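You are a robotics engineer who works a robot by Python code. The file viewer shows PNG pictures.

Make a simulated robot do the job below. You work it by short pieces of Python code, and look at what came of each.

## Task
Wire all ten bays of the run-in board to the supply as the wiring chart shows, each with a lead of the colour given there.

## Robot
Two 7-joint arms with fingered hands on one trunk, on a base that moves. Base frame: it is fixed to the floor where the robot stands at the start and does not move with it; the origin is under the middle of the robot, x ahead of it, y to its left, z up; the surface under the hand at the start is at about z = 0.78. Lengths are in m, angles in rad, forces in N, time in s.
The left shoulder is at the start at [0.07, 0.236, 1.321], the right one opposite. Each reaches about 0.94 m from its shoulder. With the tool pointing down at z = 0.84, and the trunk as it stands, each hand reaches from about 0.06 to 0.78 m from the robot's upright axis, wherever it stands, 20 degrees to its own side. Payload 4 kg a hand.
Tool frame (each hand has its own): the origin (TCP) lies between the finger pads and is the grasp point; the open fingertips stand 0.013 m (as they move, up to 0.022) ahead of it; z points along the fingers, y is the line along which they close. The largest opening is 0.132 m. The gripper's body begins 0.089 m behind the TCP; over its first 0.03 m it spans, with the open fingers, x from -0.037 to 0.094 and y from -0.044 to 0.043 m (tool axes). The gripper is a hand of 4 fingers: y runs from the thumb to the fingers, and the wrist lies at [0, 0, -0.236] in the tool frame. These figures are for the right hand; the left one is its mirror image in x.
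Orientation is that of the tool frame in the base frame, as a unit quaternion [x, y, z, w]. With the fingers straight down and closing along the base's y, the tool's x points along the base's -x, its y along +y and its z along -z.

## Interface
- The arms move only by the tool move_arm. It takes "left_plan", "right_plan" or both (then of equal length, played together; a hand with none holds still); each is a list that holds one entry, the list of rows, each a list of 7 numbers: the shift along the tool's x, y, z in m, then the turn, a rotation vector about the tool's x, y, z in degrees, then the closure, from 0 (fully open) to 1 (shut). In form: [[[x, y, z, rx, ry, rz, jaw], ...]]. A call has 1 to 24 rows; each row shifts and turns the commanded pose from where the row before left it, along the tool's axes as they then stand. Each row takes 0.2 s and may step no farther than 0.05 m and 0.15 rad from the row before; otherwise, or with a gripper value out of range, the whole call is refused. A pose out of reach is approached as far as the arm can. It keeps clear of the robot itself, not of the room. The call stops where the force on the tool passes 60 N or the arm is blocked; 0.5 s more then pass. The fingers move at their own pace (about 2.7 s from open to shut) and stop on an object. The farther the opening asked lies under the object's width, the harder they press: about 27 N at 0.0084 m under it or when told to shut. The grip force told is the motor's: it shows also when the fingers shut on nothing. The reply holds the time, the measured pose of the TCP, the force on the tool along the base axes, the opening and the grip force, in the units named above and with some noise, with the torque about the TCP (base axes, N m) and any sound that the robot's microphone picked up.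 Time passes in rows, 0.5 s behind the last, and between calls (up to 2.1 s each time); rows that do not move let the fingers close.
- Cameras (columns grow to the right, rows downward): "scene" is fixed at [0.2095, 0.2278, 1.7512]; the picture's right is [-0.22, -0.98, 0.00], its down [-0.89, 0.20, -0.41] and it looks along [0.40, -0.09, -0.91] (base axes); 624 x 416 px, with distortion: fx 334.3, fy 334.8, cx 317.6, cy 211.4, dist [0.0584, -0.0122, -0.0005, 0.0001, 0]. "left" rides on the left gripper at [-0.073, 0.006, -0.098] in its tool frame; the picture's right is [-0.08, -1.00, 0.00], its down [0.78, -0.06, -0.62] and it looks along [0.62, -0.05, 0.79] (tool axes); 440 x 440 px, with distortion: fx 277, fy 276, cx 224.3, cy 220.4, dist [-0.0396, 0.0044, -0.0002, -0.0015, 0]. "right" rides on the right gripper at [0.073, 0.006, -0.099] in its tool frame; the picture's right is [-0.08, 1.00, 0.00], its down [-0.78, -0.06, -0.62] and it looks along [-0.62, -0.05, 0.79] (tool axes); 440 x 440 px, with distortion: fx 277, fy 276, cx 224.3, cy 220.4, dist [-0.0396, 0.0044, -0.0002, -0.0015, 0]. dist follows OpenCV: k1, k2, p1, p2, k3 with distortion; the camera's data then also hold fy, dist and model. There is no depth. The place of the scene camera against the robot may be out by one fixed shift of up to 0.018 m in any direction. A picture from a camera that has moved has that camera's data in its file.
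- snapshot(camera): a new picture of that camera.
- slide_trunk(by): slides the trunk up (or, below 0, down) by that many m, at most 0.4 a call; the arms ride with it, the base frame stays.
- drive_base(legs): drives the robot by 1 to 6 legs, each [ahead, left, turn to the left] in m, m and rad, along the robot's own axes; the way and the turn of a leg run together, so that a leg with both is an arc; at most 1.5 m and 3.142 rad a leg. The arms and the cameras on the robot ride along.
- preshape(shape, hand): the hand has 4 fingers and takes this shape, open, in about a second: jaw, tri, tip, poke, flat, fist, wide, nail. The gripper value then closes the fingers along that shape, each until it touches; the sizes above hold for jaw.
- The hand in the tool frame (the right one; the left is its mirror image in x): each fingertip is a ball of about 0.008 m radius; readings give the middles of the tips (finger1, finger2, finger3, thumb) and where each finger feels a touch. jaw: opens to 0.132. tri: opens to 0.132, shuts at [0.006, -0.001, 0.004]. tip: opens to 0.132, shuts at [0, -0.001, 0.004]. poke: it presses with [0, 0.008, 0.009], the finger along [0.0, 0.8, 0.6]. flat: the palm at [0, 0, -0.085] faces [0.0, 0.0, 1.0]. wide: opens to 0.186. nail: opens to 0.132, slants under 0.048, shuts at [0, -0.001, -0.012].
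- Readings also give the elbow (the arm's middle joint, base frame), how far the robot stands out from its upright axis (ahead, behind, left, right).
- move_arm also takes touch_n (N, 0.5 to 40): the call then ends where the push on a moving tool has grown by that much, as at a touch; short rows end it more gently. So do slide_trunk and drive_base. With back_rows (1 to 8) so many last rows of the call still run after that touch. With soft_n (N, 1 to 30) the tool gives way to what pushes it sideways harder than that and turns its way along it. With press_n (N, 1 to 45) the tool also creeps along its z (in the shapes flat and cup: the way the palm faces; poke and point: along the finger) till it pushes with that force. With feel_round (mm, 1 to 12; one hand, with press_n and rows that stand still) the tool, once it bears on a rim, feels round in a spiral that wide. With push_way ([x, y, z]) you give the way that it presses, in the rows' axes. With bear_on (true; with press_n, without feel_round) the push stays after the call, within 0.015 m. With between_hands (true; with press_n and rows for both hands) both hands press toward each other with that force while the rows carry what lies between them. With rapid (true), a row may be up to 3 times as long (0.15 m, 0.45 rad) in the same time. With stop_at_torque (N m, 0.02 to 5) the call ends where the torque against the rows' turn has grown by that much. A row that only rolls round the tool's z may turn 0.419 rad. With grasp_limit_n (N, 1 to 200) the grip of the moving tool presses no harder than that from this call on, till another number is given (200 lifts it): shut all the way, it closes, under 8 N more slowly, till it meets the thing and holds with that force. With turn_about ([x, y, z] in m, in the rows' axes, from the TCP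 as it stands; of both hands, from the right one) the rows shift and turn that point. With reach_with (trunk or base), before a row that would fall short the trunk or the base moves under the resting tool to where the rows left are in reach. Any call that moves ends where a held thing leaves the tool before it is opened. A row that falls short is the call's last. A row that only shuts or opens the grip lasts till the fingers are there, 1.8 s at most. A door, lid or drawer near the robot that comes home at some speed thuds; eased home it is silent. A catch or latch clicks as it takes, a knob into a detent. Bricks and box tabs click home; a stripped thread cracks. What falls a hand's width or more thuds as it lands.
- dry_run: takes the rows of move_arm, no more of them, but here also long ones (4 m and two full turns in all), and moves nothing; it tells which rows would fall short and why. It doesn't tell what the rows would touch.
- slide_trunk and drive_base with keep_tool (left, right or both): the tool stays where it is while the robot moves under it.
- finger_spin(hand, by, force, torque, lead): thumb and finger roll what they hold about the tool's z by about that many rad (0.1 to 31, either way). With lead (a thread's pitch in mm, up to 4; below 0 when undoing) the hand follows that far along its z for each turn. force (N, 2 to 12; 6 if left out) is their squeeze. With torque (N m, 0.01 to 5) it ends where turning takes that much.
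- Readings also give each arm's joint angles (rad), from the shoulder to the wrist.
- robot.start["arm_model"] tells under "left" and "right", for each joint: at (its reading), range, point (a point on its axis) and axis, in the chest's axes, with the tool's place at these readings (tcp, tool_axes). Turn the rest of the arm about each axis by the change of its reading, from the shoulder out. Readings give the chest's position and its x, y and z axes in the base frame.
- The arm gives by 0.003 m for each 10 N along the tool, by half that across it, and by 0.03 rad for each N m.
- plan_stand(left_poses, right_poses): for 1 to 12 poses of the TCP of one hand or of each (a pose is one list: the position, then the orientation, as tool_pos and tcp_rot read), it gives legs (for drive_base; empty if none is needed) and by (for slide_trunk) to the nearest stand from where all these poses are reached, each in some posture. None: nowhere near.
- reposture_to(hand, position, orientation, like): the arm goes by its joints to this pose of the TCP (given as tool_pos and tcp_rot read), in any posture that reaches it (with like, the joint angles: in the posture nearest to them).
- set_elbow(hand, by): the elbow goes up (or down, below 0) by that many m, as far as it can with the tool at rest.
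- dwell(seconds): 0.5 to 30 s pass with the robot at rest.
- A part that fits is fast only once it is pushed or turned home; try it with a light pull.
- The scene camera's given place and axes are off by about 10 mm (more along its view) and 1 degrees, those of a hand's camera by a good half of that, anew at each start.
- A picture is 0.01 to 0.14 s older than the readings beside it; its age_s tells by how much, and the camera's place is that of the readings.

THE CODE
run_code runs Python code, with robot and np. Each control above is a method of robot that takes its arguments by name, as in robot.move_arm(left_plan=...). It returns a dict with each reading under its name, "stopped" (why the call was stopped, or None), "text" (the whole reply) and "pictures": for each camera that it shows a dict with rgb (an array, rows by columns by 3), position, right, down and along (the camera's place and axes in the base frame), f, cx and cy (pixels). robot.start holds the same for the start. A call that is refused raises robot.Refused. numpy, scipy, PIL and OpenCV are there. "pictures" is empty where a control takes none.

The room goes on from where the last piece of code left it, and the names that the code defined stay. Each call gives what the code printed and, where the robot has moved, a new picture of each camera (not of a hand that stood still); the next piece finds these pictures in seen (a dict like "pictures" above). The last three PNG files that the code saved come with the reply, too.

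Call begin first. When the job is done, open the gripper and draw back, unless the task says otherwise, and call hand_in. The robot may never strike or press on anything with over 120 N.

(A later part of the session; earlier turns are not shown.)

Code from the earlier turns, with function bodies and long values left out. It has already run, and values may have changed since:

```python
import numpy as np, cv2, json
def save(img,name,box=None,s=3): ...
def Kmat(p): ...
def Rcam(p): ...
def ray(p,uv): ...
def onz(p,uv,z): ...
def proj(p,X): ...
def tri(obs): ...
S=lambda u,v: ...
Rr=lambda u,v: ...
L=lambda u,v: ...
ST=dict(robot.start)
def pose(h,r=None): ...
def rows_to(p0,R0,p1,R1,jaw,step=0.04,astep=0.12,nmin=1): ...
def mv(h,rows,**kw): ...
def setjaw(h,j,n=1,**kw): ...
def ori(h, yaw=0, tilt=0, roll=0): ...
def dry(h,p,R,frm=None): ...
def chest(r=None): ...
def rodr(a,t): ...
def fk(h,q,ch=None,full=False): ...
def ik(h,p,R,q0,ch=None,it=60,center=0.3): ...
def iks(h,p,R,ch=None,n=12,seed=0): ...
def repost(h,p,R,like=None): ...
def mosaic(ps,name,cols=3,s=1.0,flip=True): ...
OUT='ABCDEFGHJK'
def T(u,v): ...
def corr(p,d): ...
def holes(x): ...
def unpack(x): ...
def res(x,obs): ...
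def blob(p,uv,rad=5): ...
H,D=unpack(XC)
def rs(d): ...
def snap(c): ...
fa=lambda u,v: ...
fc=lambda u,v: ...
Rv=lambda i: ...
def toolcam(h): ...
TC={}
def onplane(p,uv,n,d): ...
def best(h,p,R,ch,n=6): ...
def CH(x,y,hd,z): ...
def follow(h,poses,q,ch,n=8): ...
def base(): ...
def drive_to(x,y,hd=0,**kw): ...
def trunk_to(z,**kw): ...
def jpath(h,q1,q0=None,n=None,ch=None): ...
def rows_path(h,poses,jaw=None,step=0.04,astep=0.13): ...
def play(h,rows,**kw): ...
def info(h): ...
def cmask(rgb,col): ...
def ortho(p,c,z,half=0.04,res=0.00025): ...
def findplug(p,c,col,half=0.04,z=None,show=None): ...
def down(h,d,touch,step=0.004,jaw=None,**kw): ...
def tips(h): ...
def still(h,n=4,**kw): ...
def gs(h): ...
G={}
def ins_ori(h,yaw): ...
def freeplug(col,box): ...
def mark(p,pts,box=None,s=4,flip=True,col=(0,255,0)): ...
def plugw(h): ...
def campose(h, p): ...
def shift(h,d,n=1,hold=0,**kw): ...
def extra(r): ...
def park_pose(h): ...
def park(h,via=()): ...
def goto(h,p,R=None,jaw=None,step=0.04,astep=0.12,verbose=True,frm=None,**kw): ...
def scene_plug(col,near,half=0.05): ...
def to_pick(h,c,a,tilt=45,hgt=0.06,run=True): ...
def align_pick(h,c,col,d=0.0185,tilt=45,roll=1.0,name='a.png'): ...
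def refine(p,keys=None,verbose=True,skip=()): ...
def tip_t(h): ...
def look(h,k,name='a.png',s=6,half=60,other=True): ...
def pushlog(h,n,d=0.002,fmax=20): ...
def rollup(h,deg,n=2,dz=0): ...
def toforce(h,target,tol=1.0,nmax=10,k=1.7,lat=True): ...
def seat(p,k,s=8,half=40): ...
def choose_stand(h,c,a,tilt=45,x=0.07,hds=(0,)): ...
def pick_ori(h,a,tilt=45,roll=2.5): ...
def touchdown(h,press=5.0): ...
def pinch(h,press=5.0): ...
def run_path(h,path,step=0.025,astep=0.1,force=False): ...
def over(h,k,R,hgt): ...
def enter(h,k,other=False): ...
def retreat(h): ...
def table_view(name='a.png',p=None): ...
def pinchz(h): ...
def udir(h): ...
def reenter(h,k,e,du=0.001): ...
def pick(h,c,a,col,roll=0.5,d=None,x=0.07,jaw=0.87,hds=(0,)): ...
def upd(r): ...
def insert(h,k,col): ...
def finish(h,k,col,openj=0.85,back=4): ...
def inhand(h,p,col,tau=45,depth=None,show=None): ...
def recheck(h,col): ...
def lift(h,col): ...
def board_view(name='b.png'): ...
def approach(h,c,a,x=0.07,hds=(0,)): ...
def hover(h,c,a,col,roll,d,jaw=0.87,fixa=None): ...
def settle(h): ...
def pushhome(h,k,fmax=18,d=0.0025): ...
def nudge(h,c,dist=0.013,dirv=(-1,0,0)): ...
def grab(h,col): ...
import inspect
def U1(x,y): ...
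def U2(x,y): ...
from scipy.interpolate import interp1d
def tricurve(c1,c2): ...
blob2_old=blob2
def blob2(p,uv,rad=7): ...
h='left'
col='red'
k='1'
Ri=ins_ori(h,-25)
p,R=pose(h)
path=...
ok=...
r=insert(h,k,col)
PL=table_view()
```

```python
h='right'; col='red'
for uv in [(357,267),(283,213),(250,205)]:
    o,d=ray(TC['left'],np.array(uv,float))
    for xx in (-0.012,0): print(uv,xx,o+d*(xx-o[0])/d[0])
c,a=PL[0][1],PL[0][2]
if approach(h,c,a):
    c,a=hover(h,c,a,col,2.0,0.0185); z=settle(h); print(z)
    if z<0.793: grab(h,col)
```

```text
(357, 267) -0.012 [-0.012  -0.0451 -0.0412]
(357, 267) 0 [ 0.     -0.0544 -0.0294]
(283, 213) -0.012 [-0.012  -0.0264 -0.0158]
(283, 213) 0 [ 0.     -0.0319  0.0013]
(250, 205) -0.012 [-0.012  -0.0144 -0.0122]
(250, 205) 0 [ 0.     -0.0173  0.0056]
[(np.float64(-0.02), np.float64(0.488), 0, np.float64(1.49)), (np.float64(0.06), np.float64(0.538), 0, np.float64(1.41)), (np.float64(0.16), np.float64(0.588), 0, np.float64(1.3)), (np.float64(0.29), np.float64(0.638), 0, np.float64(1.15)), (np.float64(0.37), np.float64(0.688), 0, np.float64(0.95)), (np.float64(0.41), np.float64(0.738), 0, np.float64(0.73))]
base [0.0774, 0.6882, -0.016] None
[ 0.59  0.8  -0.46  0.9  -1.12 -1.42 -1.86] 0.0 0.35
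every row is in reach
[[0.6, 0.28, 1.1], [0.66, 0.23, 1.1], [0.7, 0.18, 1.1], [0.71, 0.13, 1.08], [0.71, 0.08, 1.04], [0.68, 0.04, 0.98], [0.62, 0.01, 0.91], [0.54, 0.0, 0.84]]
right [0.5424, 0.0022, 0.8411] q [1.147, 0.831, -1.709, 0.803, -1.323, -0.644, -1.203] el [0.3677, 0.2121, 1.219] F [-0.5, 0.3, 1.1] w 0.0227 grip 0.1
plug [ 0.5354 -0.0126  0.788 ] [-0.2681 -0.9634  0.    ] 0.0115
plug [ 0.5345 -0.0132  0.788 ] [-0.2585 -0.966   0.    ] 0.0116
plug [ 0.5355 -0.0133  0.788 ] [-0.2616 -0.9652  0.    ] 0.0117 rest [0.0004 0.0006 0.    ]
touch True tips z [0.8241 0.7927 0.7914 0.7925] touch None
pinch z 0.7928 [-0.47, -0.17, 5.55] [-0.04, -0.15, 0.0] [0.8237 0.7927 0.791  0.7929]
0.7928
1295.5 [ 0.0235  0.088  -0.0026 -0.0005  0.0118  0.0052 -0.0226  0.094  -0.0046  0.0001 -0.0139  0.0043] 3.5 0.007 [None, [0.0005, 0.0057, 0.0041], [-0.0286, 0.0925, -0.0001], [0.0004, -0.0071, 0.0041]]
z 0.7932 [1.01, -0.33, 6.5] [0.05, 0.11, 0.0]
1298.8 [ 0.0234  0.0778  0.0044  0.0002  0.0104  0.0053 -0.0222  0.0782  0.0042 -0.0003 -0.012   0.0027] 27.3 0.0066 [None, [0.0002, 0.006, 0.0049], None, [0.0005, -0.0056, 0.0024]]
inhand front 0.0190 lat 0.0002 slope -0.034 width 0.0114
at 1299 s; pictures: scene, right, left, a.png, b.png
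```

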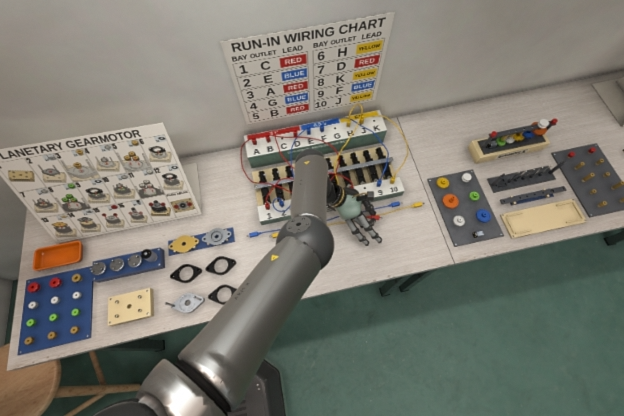

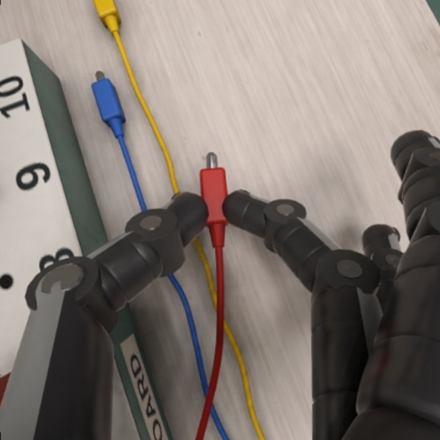

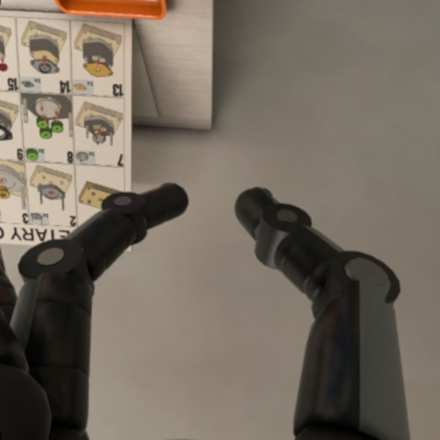

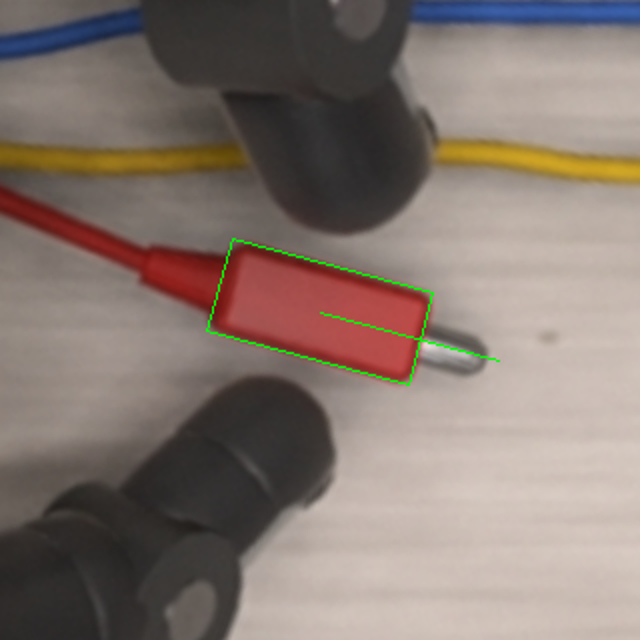

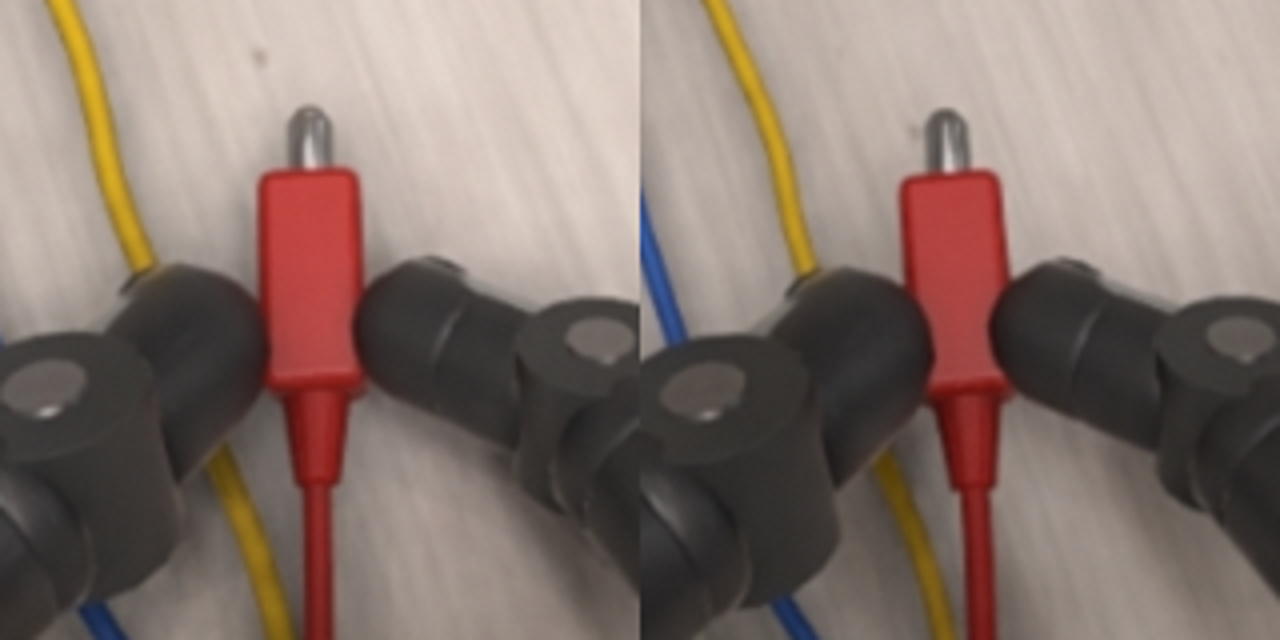

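```python
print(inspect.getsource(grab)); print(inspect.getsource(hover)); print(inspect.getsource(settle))
shift(h,[-0.03,0.02,-0.015],4,1)
r=down(h,0.025,2.0,step=0.001); print(r['stopped'],pinchz(h)[1])
p,R=pose(h); c=p+R.apply(G[h]['c']); a=R.apply(G[h]['a']); print(c,a)
setjaw(h,0.87,3); shift(h,[0,0,0.025],3,1)
c[2]=0.788; a[2]=0; a/=np.linalg.norm(a)
c,a=hover(h,c,a,col,2.0,0.0185); z=settle(h); print(z)
if z<0.793: grab(h,col)
```

```text
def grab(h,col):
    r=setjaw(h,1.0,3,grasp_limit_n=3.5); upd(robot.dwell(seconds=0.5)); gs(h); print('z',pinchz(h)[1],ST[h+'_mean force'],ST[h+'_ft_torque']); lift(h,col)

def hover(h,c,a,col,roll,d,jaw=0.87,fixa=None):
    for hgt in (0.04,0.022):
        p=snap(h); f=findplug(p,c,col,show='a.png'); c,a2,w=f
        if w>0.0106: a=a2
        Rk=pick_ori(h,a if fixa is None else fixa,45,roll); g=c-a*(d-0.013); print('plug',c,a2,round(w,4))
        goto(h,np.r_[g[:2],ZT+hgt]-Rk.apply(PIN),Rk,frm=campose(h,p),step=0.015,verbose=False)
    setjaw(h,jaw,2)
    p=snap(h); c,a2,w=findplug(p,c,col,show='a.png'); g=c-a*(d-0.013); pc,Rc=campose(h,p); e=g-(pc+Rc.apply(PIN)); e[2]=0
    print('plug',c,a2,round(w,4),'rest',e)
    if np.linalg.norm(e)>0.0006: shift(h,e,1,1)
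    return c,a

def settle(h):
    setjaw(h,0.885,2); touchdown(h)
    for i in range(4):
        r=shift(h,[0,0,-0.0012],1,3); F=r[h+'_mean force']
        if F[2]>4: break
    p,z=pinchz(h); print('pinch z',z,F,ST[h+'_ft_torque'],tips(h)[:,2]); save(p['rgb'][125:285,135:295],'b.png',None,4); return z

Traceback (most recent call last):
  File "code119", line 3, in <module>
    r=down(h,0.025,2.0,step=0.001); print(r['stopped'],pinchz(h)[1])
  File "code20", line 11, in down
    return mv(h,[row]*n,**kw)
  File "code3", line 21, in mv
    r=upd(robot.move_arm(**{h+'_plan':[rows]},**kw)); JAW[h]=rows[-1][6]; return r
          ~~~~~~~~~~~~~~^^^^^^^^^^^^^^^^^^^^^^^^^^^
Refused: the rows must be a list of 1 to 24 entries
at 1300 s; pictures: scene, right
```

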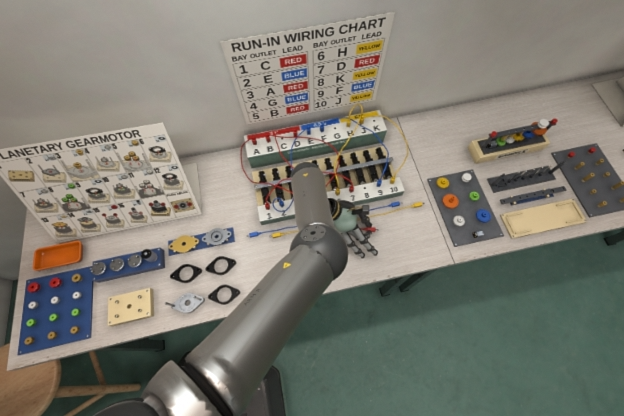

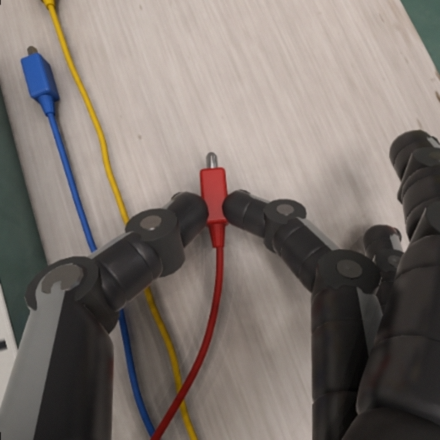

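```python
r=down(h,0.022,2.0,step=0.001); print(r['stopped'],pinchz(h)[1])
p,R=pose(h); c=p+R.apply(G[h]['c']); a=R.apply(G[h]['a']); print(c,a)
setjaw(h,0.87,3); shift(h,[0,0,0.025],3,1)
c[2]=0.788; a[2]=0; a/=np.linalg.norm(a)
c,a=hover(h,c,a,col,2.0,0.0185); z=settle(h); print(z)
if z<0.793: grab(h,col)
```

```text
stopped in row 9 (right hand): the force on the tool changed by as much as was asked; the commanded pose now lies on the row's line, as far along as the tool got 0.799
[0.5056 0.0087 0.7934] [-0.2625 -0.9649 -0.0014]
plug [0.5035 0.0062 0.788 ] [-0.5405 -0.8414  0.    ] 0.0118
plug [0.504  0.0045 0.788 ] [-0.5492 -0.8357  0.    ] 0.0116
plug [0.5028 0.0082 0.788 ] [-0.5495 -0.8355  0.    ] 0.0116 rest [-0.0012  0.0006  0.    ]
touch True tips z [0.8244 0.7933 0.7911 0.7931] touch [None, None, None, [-0.0058, -0.0185, 0.0145]]
pinch z 0.7926 [0.53, 0.12, 5.5] [-0.1, -0.06, -0.01] [0.824  0.7931 0.7906 0.7924]
0.7926
1317.7 [ 0.0226  0.0893 -0.0027  0.0002  0.0105  0.0046 -0.0231  0.094  -0.0053 -0.0001 -0.0131  0.0038] 3.5 0.0071 [None, [-0.0001, 0.0054, 0.0046], [-0.0267, 0.0927, -0.0011], [-0.0024, -0.01, 0.0087]]
z 0.7915 [0.57, 0.01, 5.63] [0.13, 0.12, 0.0]
1321.8 [ 0.0228  0.0782  0.0026 -0.0001  0.0115  0.005  -0.024   0.0776  0.0036  0.     -0.013   0.0026] 12.1 0.0066 [None, [-0.0002, 0.0059, 0.0048], None, [-0.0003, -0.0061, 0.004]]
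inhand front 0.0180 lat -0.0007 slope -0.053 width 0.0113
at 1322 s; pictures: scene, right, a.png, b.png
```

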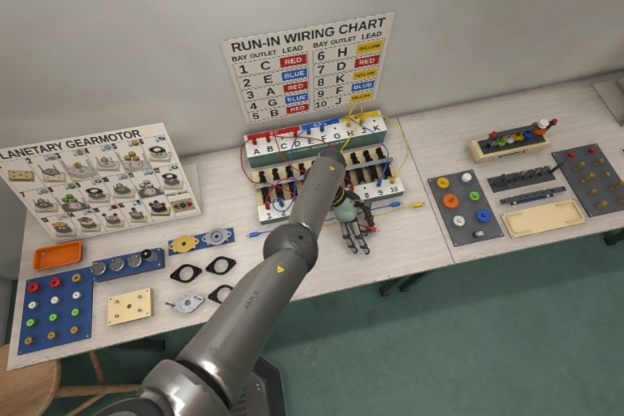

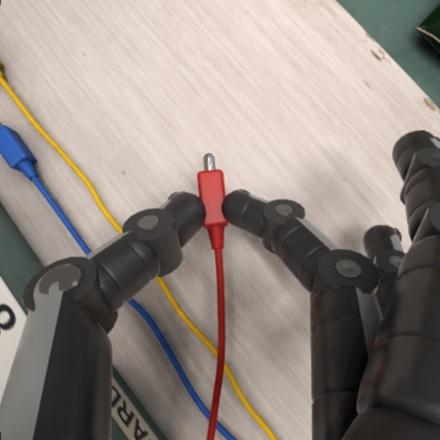

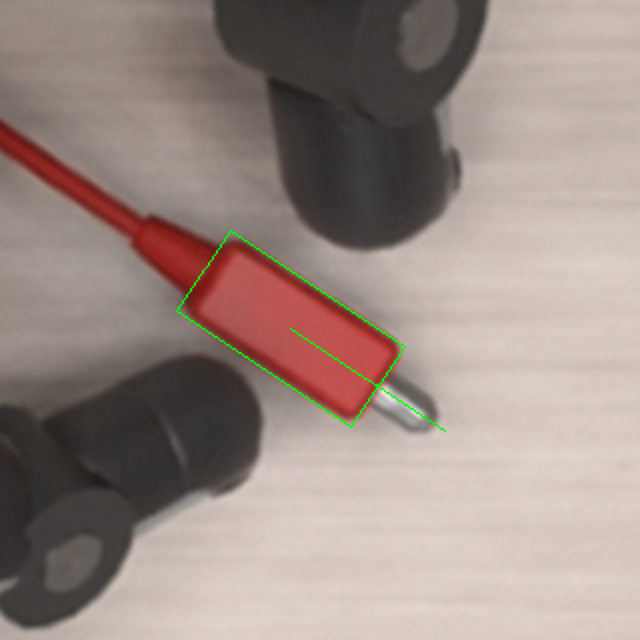

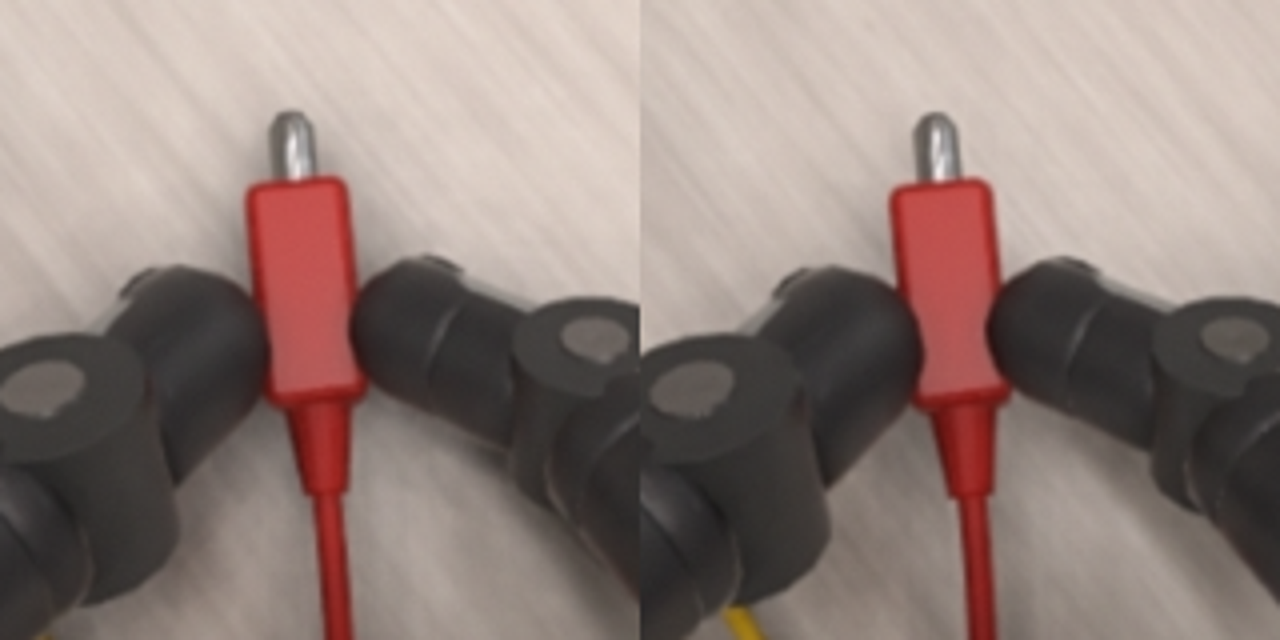

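```python
k='C'; Ri=ins_ori(h,0); p,R=pose(h); print(p,H[k])
path=[(p+[0.01,0.02,0.07],R),(np.array([0.55,0.08,0.98]),ori(h,75,15)),(np.array([0.58,0.15,1.04]),ori(h,50,-20))]
ok=run_path(h,path); print(ok)
if ok:
    drive_to(0.08,H[k][1]+0.28,keep_tool=h)
    ok=run_path(h,[(np.array([0.62,0.21,1.08]),Ri),(np.array([0.76,H[k][1],1.03]),Ri),(over(h,k,Ri,0.065),Ri)]); print(ok)
    recheck(h,col); look(h,k,None,other=False); p1=snap(h)
    run_path(h,[(over(h,k,Ri,0.055)+np.array([-0.04,0,0]),Ri)]); p2=snap(h)
    save(np.hstack([p1['rgb'][0:220,110:330],p2['rgb'][0:220,110:330]]),'a.png',None,3)
```

```text
[0.5085 0.0149 0.8214] [0.8532 0.2107 0.8519]
right [0.581, 0.1507, 1.0392] q [1.918, 1.388, -1.955, 1.454, -1.29, 0.319, -0.785] el [0.2255, 0.1151, 1.3491] F [-0.1, 0.4, -0.3] w 0.0059 grip 12.2
True
base [0.081, 0.4931, 0.005] None
right [0.8446, 0.2093, 0.9474] q [1.48, 0.768, -1.941, 1.421, -0.443, -0.426, 0.538] el [0.4177, 0.0375, 1.2959] F [0.0, -0.6, -0.2] w 0.0061 grip 12.5
True
inhand front 0.0180 lat -0.0008 slope -0.055 width 0.0112
holes ['C'] shift [-0.0007  0.0006 -0.0009] res 0.08
tip-hole [-0.0008 -0.0002  0.0642] axis [-0.0019 -0.0014 -1.    ]
right [0.8062, 0.2128, 0.9392] q [1.464, 0.85, -1.948, 1.571, -0.419, -0.506, 0.527] el [0.3974, 0.0139, 1.294] F [-0.2, 0.3, -1.3] w 0.0061 grip 11.8
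at 1339 s; pictures: scene, right, left, a.png
```

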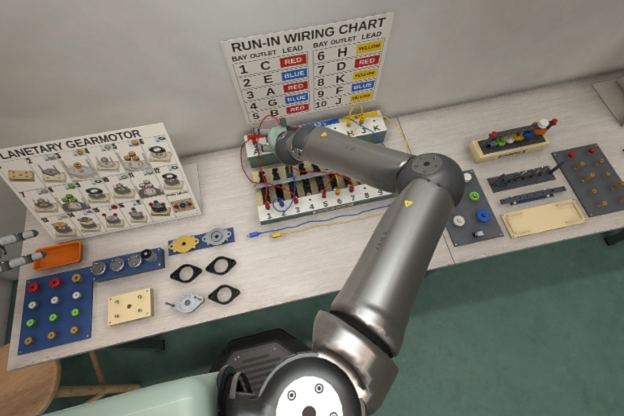

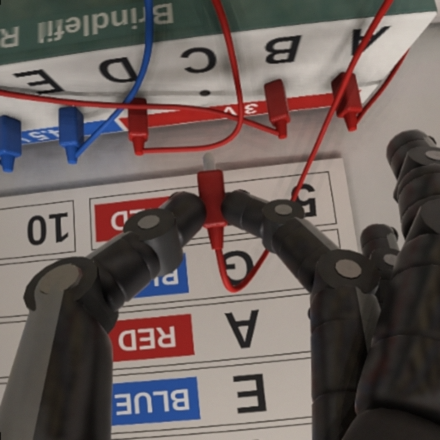

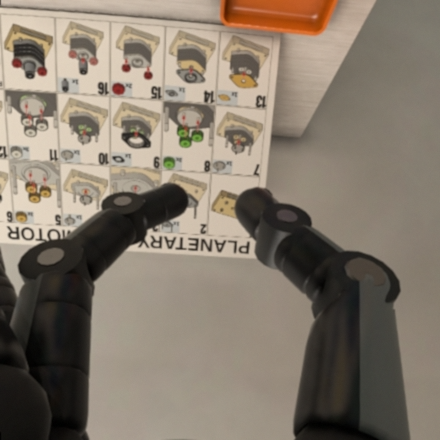

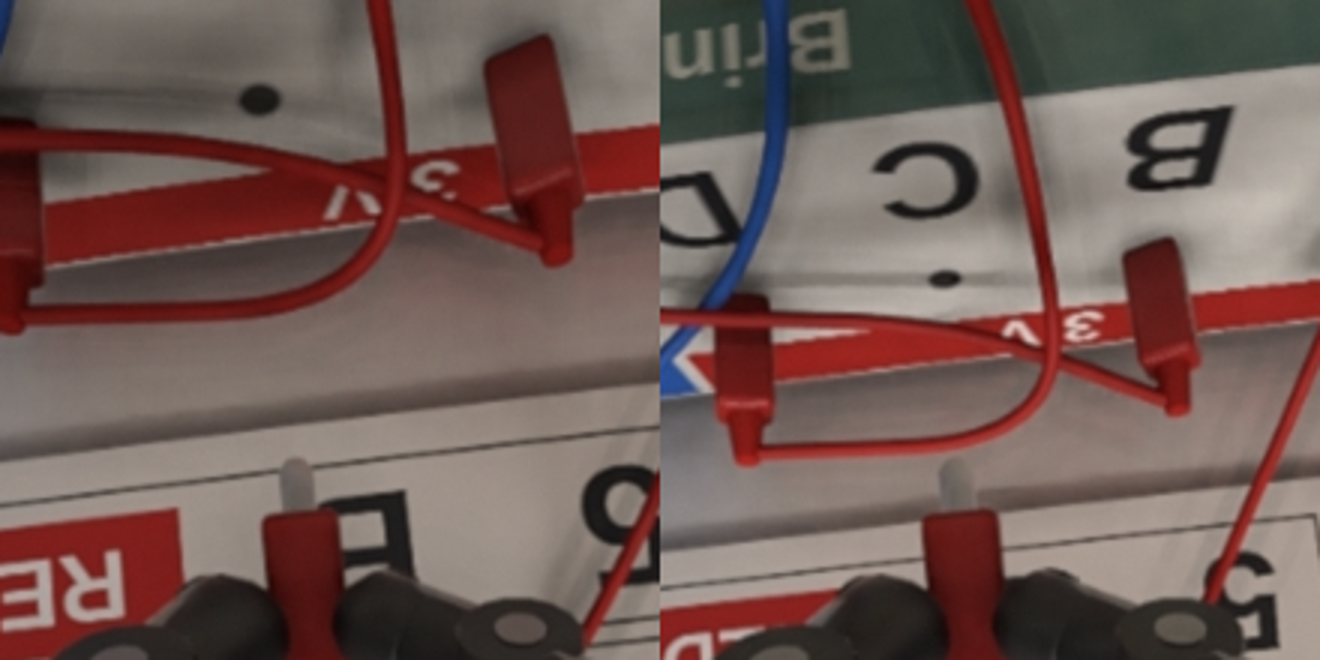

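```python
q1=refine(p1,list(OUT))[0]; q2=refine(p2,list(OUT))[0]
def tricurve(c1,c2,k):
    c2=np.array(c2); t=np.linspace(0,len(c2)-1,200); cc=interp1d(np.arange(len(c2)),c2,axis=0)(t)
    for u in c1:
        bb=min(((np.linalg.norm(tri([(q1,u),(q2,v)])[1]),i) for i,v in enumerate(cc)))
        X=tri([(q1,u),(q2,cc[bb[1]])])[0]; print(np.round((X-H[k])*1000,1),round(bb[0],2))
print('B cord'); tricurve([U1(*v) for v in [(20,137),(120,139),(200,149),(270,162),(340,181),(450,212),(530,240)]],[U2(*v) for v in [(665,316),(760,318),(860,322),(940,331),(1020,350),(1100,380),(1165,405)]],'C')
print('D cord'); tricurve([U1(*v) for v in [(40,316),(140,313),(230,310),(300,296),(360,260),(392,200),(395,130),(380,20)]],[U2(*v) for v in [(765,452),(860,450),(940,446),(1000,428),(1035,398),(1050,350),(1047,270),(1025,150),(1005,70),(980,5)]],'C')
```

```text
holes ['C'] shift [-0.0007  0.0006 -0.0009] res 0.08
holes ['C'] shift [-0.0006 -0.     -0.001 ] res 0.10
B cord
[-10.8 -36.9  10.4] 0.03
[-10.4 -21.4  12.9] 0.11
[-7.2 -9.5 13.8] 0.04
[-3.4  0.9 14.8] 0.29
[-0.5 11.9 17.5] 0.1
[-4.9 28.3 28.5] 0.09
[-5.2 39.8 35.1] 0.01
D cord
[  0.2 -39.3  34.1] 0.48
[  1.8 -23.3  35. ] 0.02
[ 4.3 -8.8 35. ] 0.13
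[ 5.9  3.2 33.1] 0.16
[-277.8    1.7  210.5] 0.03
[24.6 22.3  3.9] 0.0
[-31.1  18.3  34.7] 0.88
[-69.1  14.4  56.6] 0.0
at 1339 s; pictures: none, as the robot has not moved
```

```python
run_path(h,[(over(h,k,Ri,0.045)+np.array([-0.004,0,0]),Ri)])
e,_=look(h,k,None,other=False)
shift(h,-e+[-0.006,0,0.021],3,2); e,_=look(h,k,'a.png',s=4,half=90,other=False)
shift(h,-e+[0.006,0,0.019],3,2); e,_=look(h,k,'b.png',s=4,half=90,other=False)
shift(h,-e+[0.006,0,0.005],3,2); e,_=look(h,k,'c.png',s=4,half=90,other=False); print(ST[h+'_mean force'])
```

```text
right [0.841, 0.2135, 0.9294] q [1.429, 0.757, -1.937, 1.4, -0.4, -0.435, 0.513] el [0.4169, 0.0406, 1.2861] F [-0.1, -0.2, -0.6] w 0.0061 grip 12.0
holes ['C'] shift [-0.0008  0.0004 -0.0013] res 0.10
tip-hole [-0.0057  0.0005  0.0448] axis [-0.0032 -0.0022 -1.    ]
holes ['C'] shift [-0.0004  0.     -0.0008] res 0.07
tip-hole [-0.0059  0.0009  0.0208] axis [-0.0025 -0.0029 -1.    ]
holes ['C'] shift [-0.0006 -0.0008 -0.001 ] res 0.07
tip-hole [0.0059 0.0006 0.0185] axis [-0.0007 -0.0026 -1.    ]
no holes seen
tip-hole [ 0.0068 -0.0001  0.0072] axis [-0.0013 -0.0054 -1.    ]
[-0.2, -0.18, -0.19]
at 1344 s; pictures: scene, right, a.png, b.png, c.png
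```

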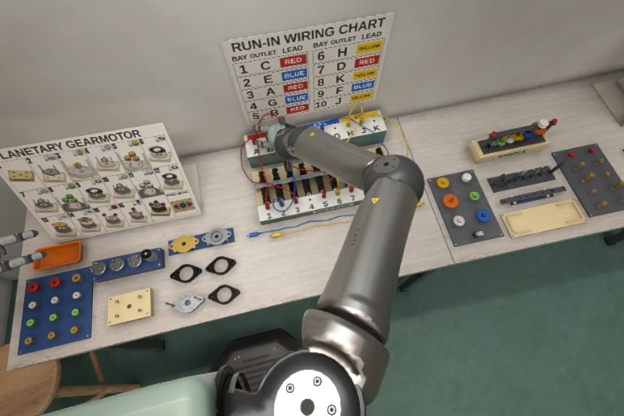

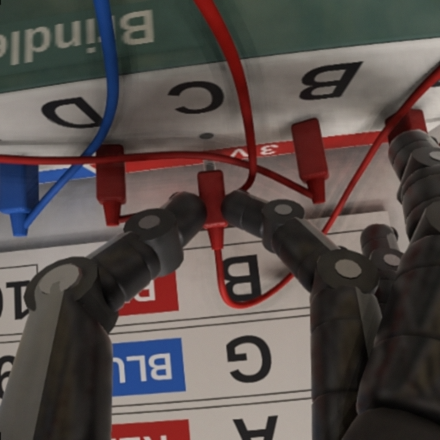

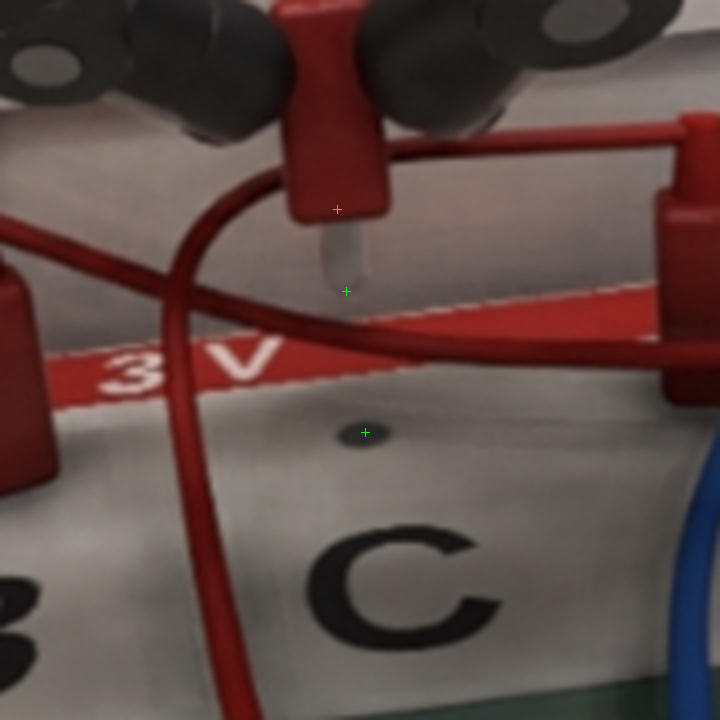

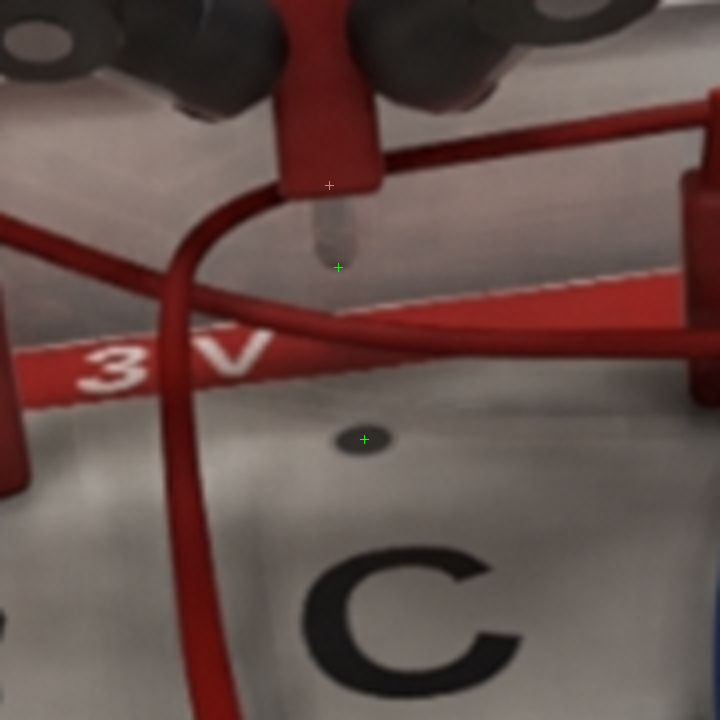

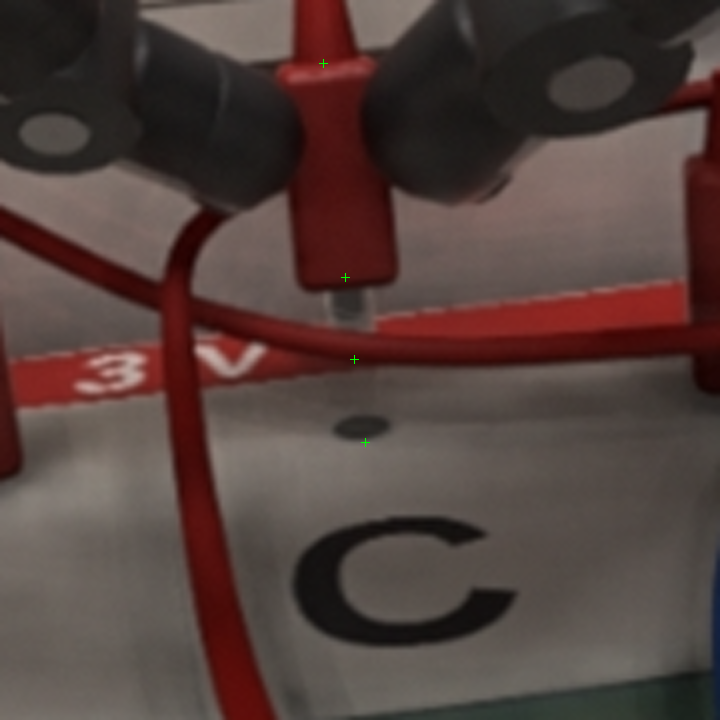

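```python
def blob2(p,uv,rad=7):
    b=blob2_old(p,uv,rad)
    if b is not None: return b
    rgb=p['rgb'].astype(float); g=cv2.GaussianBlur(rgb.mean(2),(0,0),0.6); u,v=int(round(uv[0])),int(round(uv[1])); Wx,Wy=rad+10,rad+5
    if u<Wx or v<Wy or u>=g.shape[1]-Wx or v>=g.shape[0]-Wy: return None
    w=g[v-Wy:v+Wy+1,u-Wx:u+Wx+1].copy(); c=rgb[v-Wy:v+Wy+1,u-Wx:u+Wx+1]; yy,xx=np.mgrid[-Wy:Wy+1,-Wx:Wx+1]
    sm=cv2.dilate((np.ptp(c,axis=2)>32).astype(np.uint8),np.ones((3,3)))>0
    ring=~sm&(np.hypot(xx/1.5,yy)<9)
    if ring.sum()<60: return None
    bg=np.percentile(w[ring],55)
    if bg<45: return None
    w[sm]=bg
    ws=cv2.GaussianBlur(w,(0,0),1); m=np.where(np.hypot(xx,yy)<=rad,ws,999); iy,ix=np.unravel_index(m.argmin(),m.shape); mn=ws[iy,ix]
    if mn>bg*0.78: return None
    n,l=cv2.connectedComponents((w<max(bg*0.72,(bg+mn)/2)).astype(np.uint8))
    if l[iy,ix]==0: return None
    b=l==l[iy,ix]
    if b[0].any() or b[-1].any() or b[:,0].any() or b[:,-1].any() or b.sum()<12: return None
    if (cv2.dilate(b.astype(np.uint8),np.ones((3,3)))>0)[sm].sum()>8: return None
    return np.array([u+xx[b].mean(),v+yy[b].mean()])
e,_=look(h,k,None,other=False)
pp=snap(h); ok=len(refine(pp,list(OUT))[1])>0
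if ok:
    shift(h,-e+[0.006,0,0.0028],2,2); e,_=look(h,k,'a.png',s=4,half=90,other=False); print(ST[h+'_mean force'])
    shift(h,[-0.007-e[0],-e[1],0],4,2); e,_=look(h,k,'b.png',s=4,half=90,other=False); print(ST[h+'_mean force'])
    shift(h,[-e[0],-e[1],0],3,2); e,_=look(h,k,'c.png',s=4,half=90,other=False); print(ST[h+'_mean force'],ST.get(h+'_touch'))
```

```text
no holes seen
tip-hole [ 0.0068 -0.0001  0.0072] axis [-0.0013 -0.0054 -1.    ]
no holes seen
at 1344 s; pictures: none, as the robot has not moved
```

```python
uv=proj(pp,H['C'])[0]; print(uv); u,v=int(round(uv[0])),int(round(uv[1]))
np.set_printoptions(linewidth=200)
print(pp['rgb'].mean(2)[v-6:v+13,u-12:u+13].astype(int))
print(np.ptp(pp['rgb'].astype(int),axis=2)[v-6:v+13,u-12:u+13])
```

```text
[205.0328 131.7782]
[[103 103 104 105 105 107 107 109 107 107 108 110 110 111 112 114 117 115 113 114 114 114 117 116 115]
 [103 103 105 107 109 108 108 109 110 109 109 110 110 112 114 115 116 116 115 115 117 117 118 118 118]
 [105 105 106 107 108 109 109 109 110 109 111 112 112 114 115 116 118 117 115 118 118 120 119 118 119]
 [105 105 107 109 109 110 110 110 109 111 110 112 113 114 115 117 117 117 118 117 117 119 118 118 119]
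 [105 105 106 108 109 110 108 109 109 110 111 111 114 115 116 118 118 117 116 116 118 119 119 118 119]
 [102 101 104 104 106 107 105 106 106 106 109 111 111 113 115 114 115 116 115 116 117 118 117 117 117]
 [ 99 101 101 102 103 103 103 102 102 101  98  97  94  93  94  94  96 100 105 109 115 117 117 116 117]
 [ 99  99 101 101 103 100  99  98  90  82  75  66  57  53  54  54  57  64  73  88  99 107 110 110 112]
 [ 95  98  99 100 100  94  87  79  66  53  47  44  41  40  41  40  41  43  48  57  76  93 100 102 102]
 [ 97  97  97  96  94  87  72  55  46  41  42  43  42  43  42  44  43  42  41  45  63  86  91  92  92]
 [ 91  91  92  90  85  81  62  41  38  40  40  43  42  42  42  42  42  42  43  51  68  85  88  89  89]
 [ 83  84  86  83  80  77  64  46  39  37  38  40  39  38  39  38  40  46  53  66  78  82  82  82  83]
 [ 77  79  78  81  81  78  73  64  55  49  45  46  44  45  44  48  53  64  72  76  80  82  80  79  79]
 [ 78  77  78  79  78  76  74  71  69  68  68  64  63  63  64  68  72  75  79  79  79  80  77  78  79]
 [ 79  79  79  80  78  76  77  74  75  74  72  70  68  69  70  73  74  73  73  75  77  77  78  79  79]
 [ 80  80  80  80  77  78  76  75  76  75  72  70  70  69  70  69  69  69  69  69  71  72  76  78  80]
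 [ 82  81  81  79  79  78  77  75  76  74  70  69  69  68  68  67  66  67  66  66  66  68  71  74  75]
 [ 83  83  82  82  79  78  78  76  76  75  71  70  69  69  69  68  67  67  67  68  67  68  71  72  72]
 [ 81  80  80  80  77  76  75  74  74  75  70  69  68  68  69  68  69  67  67  67  67  69  71  71  72]]
[[14 14 14 14 14 14 15 15 15 14 16 17 16 15 14 14 15 16 15 15 15 14 15 15 15]
 [14 14 14 15 15 15 15 15 15 14 15 16 15 14 15 15 15 15 16 15 15 14 14 16 15]
 [14 13 13 14 14 15 14 14 15 15 15 15 15 15 15 15 15 16 16 15 15 14 15 15 15]
 [14 14 13 14 15 15 15 15 16 15 14 15 14 15 15 15 15 16 17 16 16 15 15 16 15]
 [14 14 14 13 14 15 15 15 15 15 14 14 14 14 15 14 14 15 16 16 16 15 15 16 15]
 [13 14 13 14 14 15 14 14 14 14 13 13 12 12 13 13 13 14 13 14 15 15 15 15 16]
 [13 13 14 13 14 13 14 13 12 12 12 11 10  9 10 10 11 11 11 12 13 14 15 15 16]
 [13 13 14 14 14 12 12 11 10 10 10  9  8  7  6  7  8  9  9 10 12 12 14 15 15]
 [14 15 14 14 13 12 11 10  9  8  8  8  7  6  6  5  6  7  8  9 10 12 13 15 16]
 [15 15 14 13 12 11  9  8  7  7  6  7  7  7  7  6  7  7  8  9 10 11 13 15 16]
 [14 14 14 13 12  9  8  7  7  6  6  7  7  7  7  8  7  7  8  9 10 12 13 14 16]
 [13 14 13 14 12 11  9  8  8  7  6  6  7  7  8  8  8  8  9 10 11 13 14 14 15]
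 [13 13 14 14 13 11 10  9  9  8  8  7  7  9  9  9 10  9 11 12 13 14 14 15 16]
 [14 14 14 14 13 12 12 10 11 11 10 10 11 11 11 11 11 12 13 13 14 14 15 15 15]
 [14 15 15 15 14 13 13 13 12 13 13 13 13 12 12 13 13 14 14 14 14 15 15 15 16]
 [16 16 15 15 15 15 15 15 14 14 15 14 14 13 13 14 15 14 14 14 15 16 16 17 17]
 [16 17 16 15 15 16 15 15 15 15 15 15 15 14 14 15 15 14 13 14 14 15 16 16 17]
 [16 16 16 16 16 16 15 16 16 15 15 15 15 15 15 15 16 15 14 14 15 16 15 16 17]
 [17 16 16 16 15 16 16 16 17 16 15 16 15 14 15 16 16 15 14 15 15 16 16 17 17]]
at 1344 s; pictures: none, as the robot has not moved
```

```python
def blob2(p,uv,rad=7):
    b=blob2_old(p,uv,rad)
    if b is not None: return b
    rgb=p['rgb'].astype(np.float32); g=cv2.GaussianBlur(rgb.mean(2),(0,0),0.5); u,v=int(round(uv[0])),int(round(uv[1])); Wx,Wy=rad+10,rad+5
    if u<Wx or v<Wy or u>=g.shape[1]-Wx or v>=g.shape[0]-Wy: return None
    bgm=cv2.morphologyEx(g,cv2.MORPH_CLOSE,np.ones((1,23),np.uint8)); rt=g/np.maximum(bgm,1)
    sl=(slice(v-Wy,v+Wy+1),slice(u-Wx,u+Wx+1)); w=rt[sl].copy(); yy,xx=np.mgrid[-Wy:Wy+1,-Wx:Wx+1]
    sm=cv2.dilate((np.ptp(rgb[sl],axis=2)>34).astype(np.uint8),np.ones((3,3)))>0; w[sm]=1
    ws=cv2.GaussianBlur(w,(0,0),1); m=np.where(np.hypot(xx,yy)<=rad,ws,999); iy,ix=np.unravel_index(m.argmin(),m.shape); mn=ws[iy,ix]
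    if mn>0.7 or bgm[sl][iy,ix]<50: return None
    n,l=cv2.connectedComponents((w<(1+mn)/2).astype(np.uint8))
    if l[iy,ix]==0: return None
    b=l==l[iy,ix]
    if b[0].any() or b[-1].any() or b[:,0].any() or b[:,-1].any() or b.sum()<12 or np.ptp(yy[b])>np.ptp(xx[b]): return None
    if (cv2.dilate(b.astype(np.uint8),np.ones((3,3)))>0)[sm].sum()>8: return None
    return np.array([u+xx[b].mean(),v+yy[b].mean()])
e,_=look(h,k,None,other=False)
pp=snap(h); ok=len(refine(pp,list(OUT))[1])>0
if ok:
    shift(h,-e+[0.006,0,0.0028],2,2); e,_=look(h,k,'a.png',s=4,half=90,other=False); print(ST[h+'_mean force'])
    shift(h,[-0.007-e[0],-e[1],0],4,2); e,_=look(h,k,'b.png',s=4,half=90,other=False); print(ST[h+'_mean force'])
    shift(h,[-e[0],-e[1],0],3,2); e,_=look(h,k,'c.png',s=4,half=90,other=False); print(ST[h+'_mean force'],ST.get(h+'_touch'))
```

```text
holes ['C'] shift [-0.0005 -0.0002 -0.0013] res 0.08
tip-hole [ 0.0062 -0.0003  0.0057] axis [-0.003  -0.0054 -1.    ]
holes ['C'] shift [-0.0005 -0.0002 -0.0013] res 0.08
holes ['C'] shift [-0.0005  0.0001 -0.0012] res 0.08
tip-hole [ 0.0064 -0.0001  0.0026] axis [-0.0025 -0.0028 -1.    ]
[-0.26, -0.42, -0.4]
no holes seen
tip-hole [-0.0063 -0.0006  0.0031] axis [-0.0012 -0.004  -1.    ]
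[0.2, -0.15, 0.05]
no holes seen
tip-hole [-0.0016 -0.0003  0.003 ] axis [-0.0005 -0.0044 -1.    ]
[-0.07, -0.38, -0.24] [None, [-0.0005, 0.0066, 0.0049], None, [0.0005, -0.0058, 0.0033]]
at 1347 s; pictures: scene, right, a.png, b.png, c.png
```

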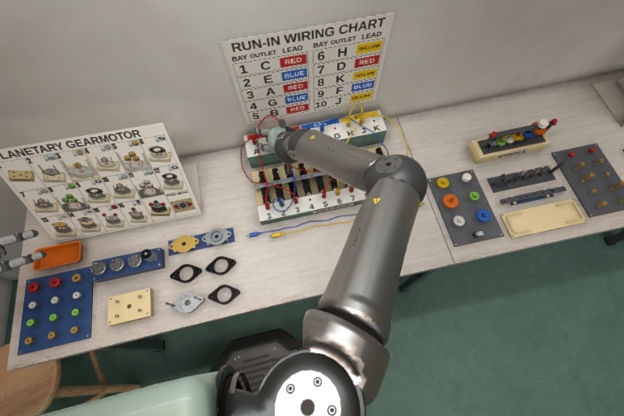

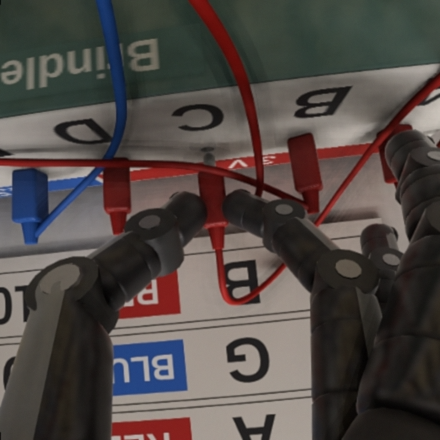

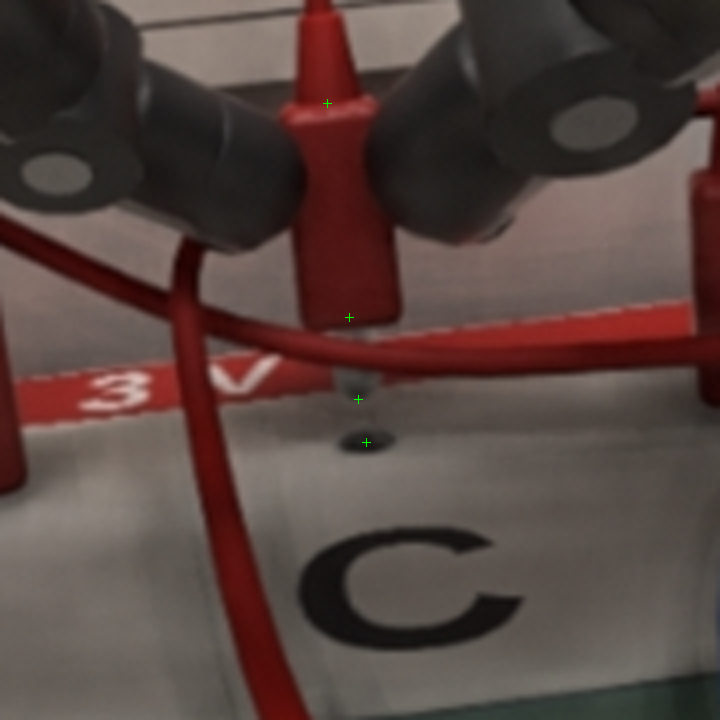

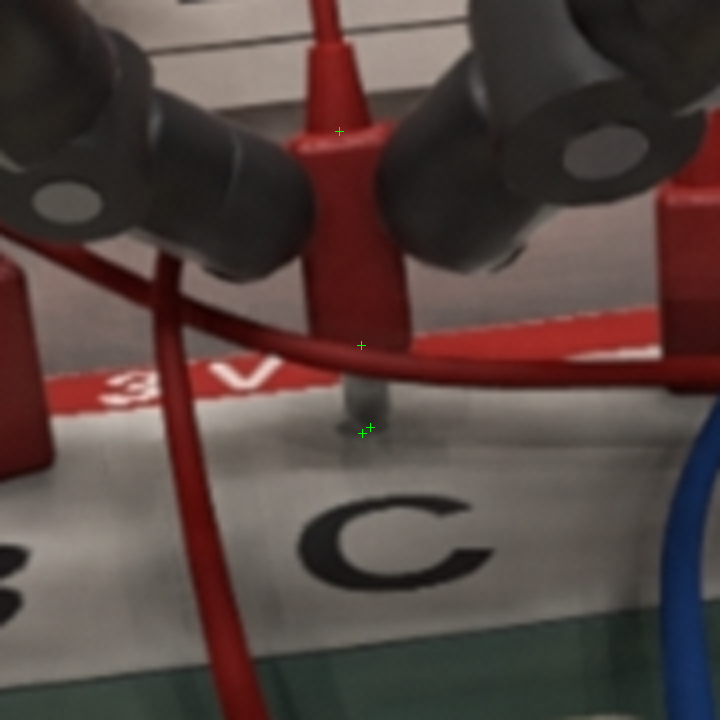

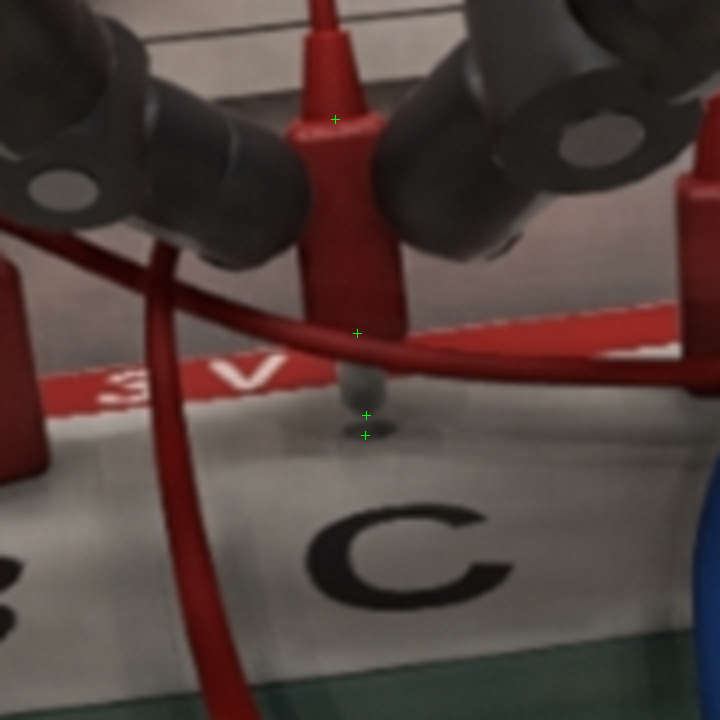

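```python
shift(h,[0.0018,-0.0005,0],1,2); e,_=look(h,k,'b.png',other=False)
r=down(h,0.008,3,step=0.001); print('touch',r['stopped'] is not None,still(h),ST.get(h+'_touch'))
e,_=look(h,k,'a.png',other=False)
```

```text
holes ['C'] shift [-0.0003  0.001  -0.0009] res 0.07
tip-hole [ 0.0017 -0.0005  0.0027] axis [-0.0025 -0.0014 -1.    ]
touch True [-0.78  0.27  0.07] [None, [0.0, 0.006, 0.0048], None, [0.0, -0.0048, 0.0033]]
no holes seen
tip-hole [ 0.0008 -0.0015 -0.0011] axis [-0.0001 -0.0039 -1.    ]
at 1351 s; pictures: scene, right, b.png, a.png
```

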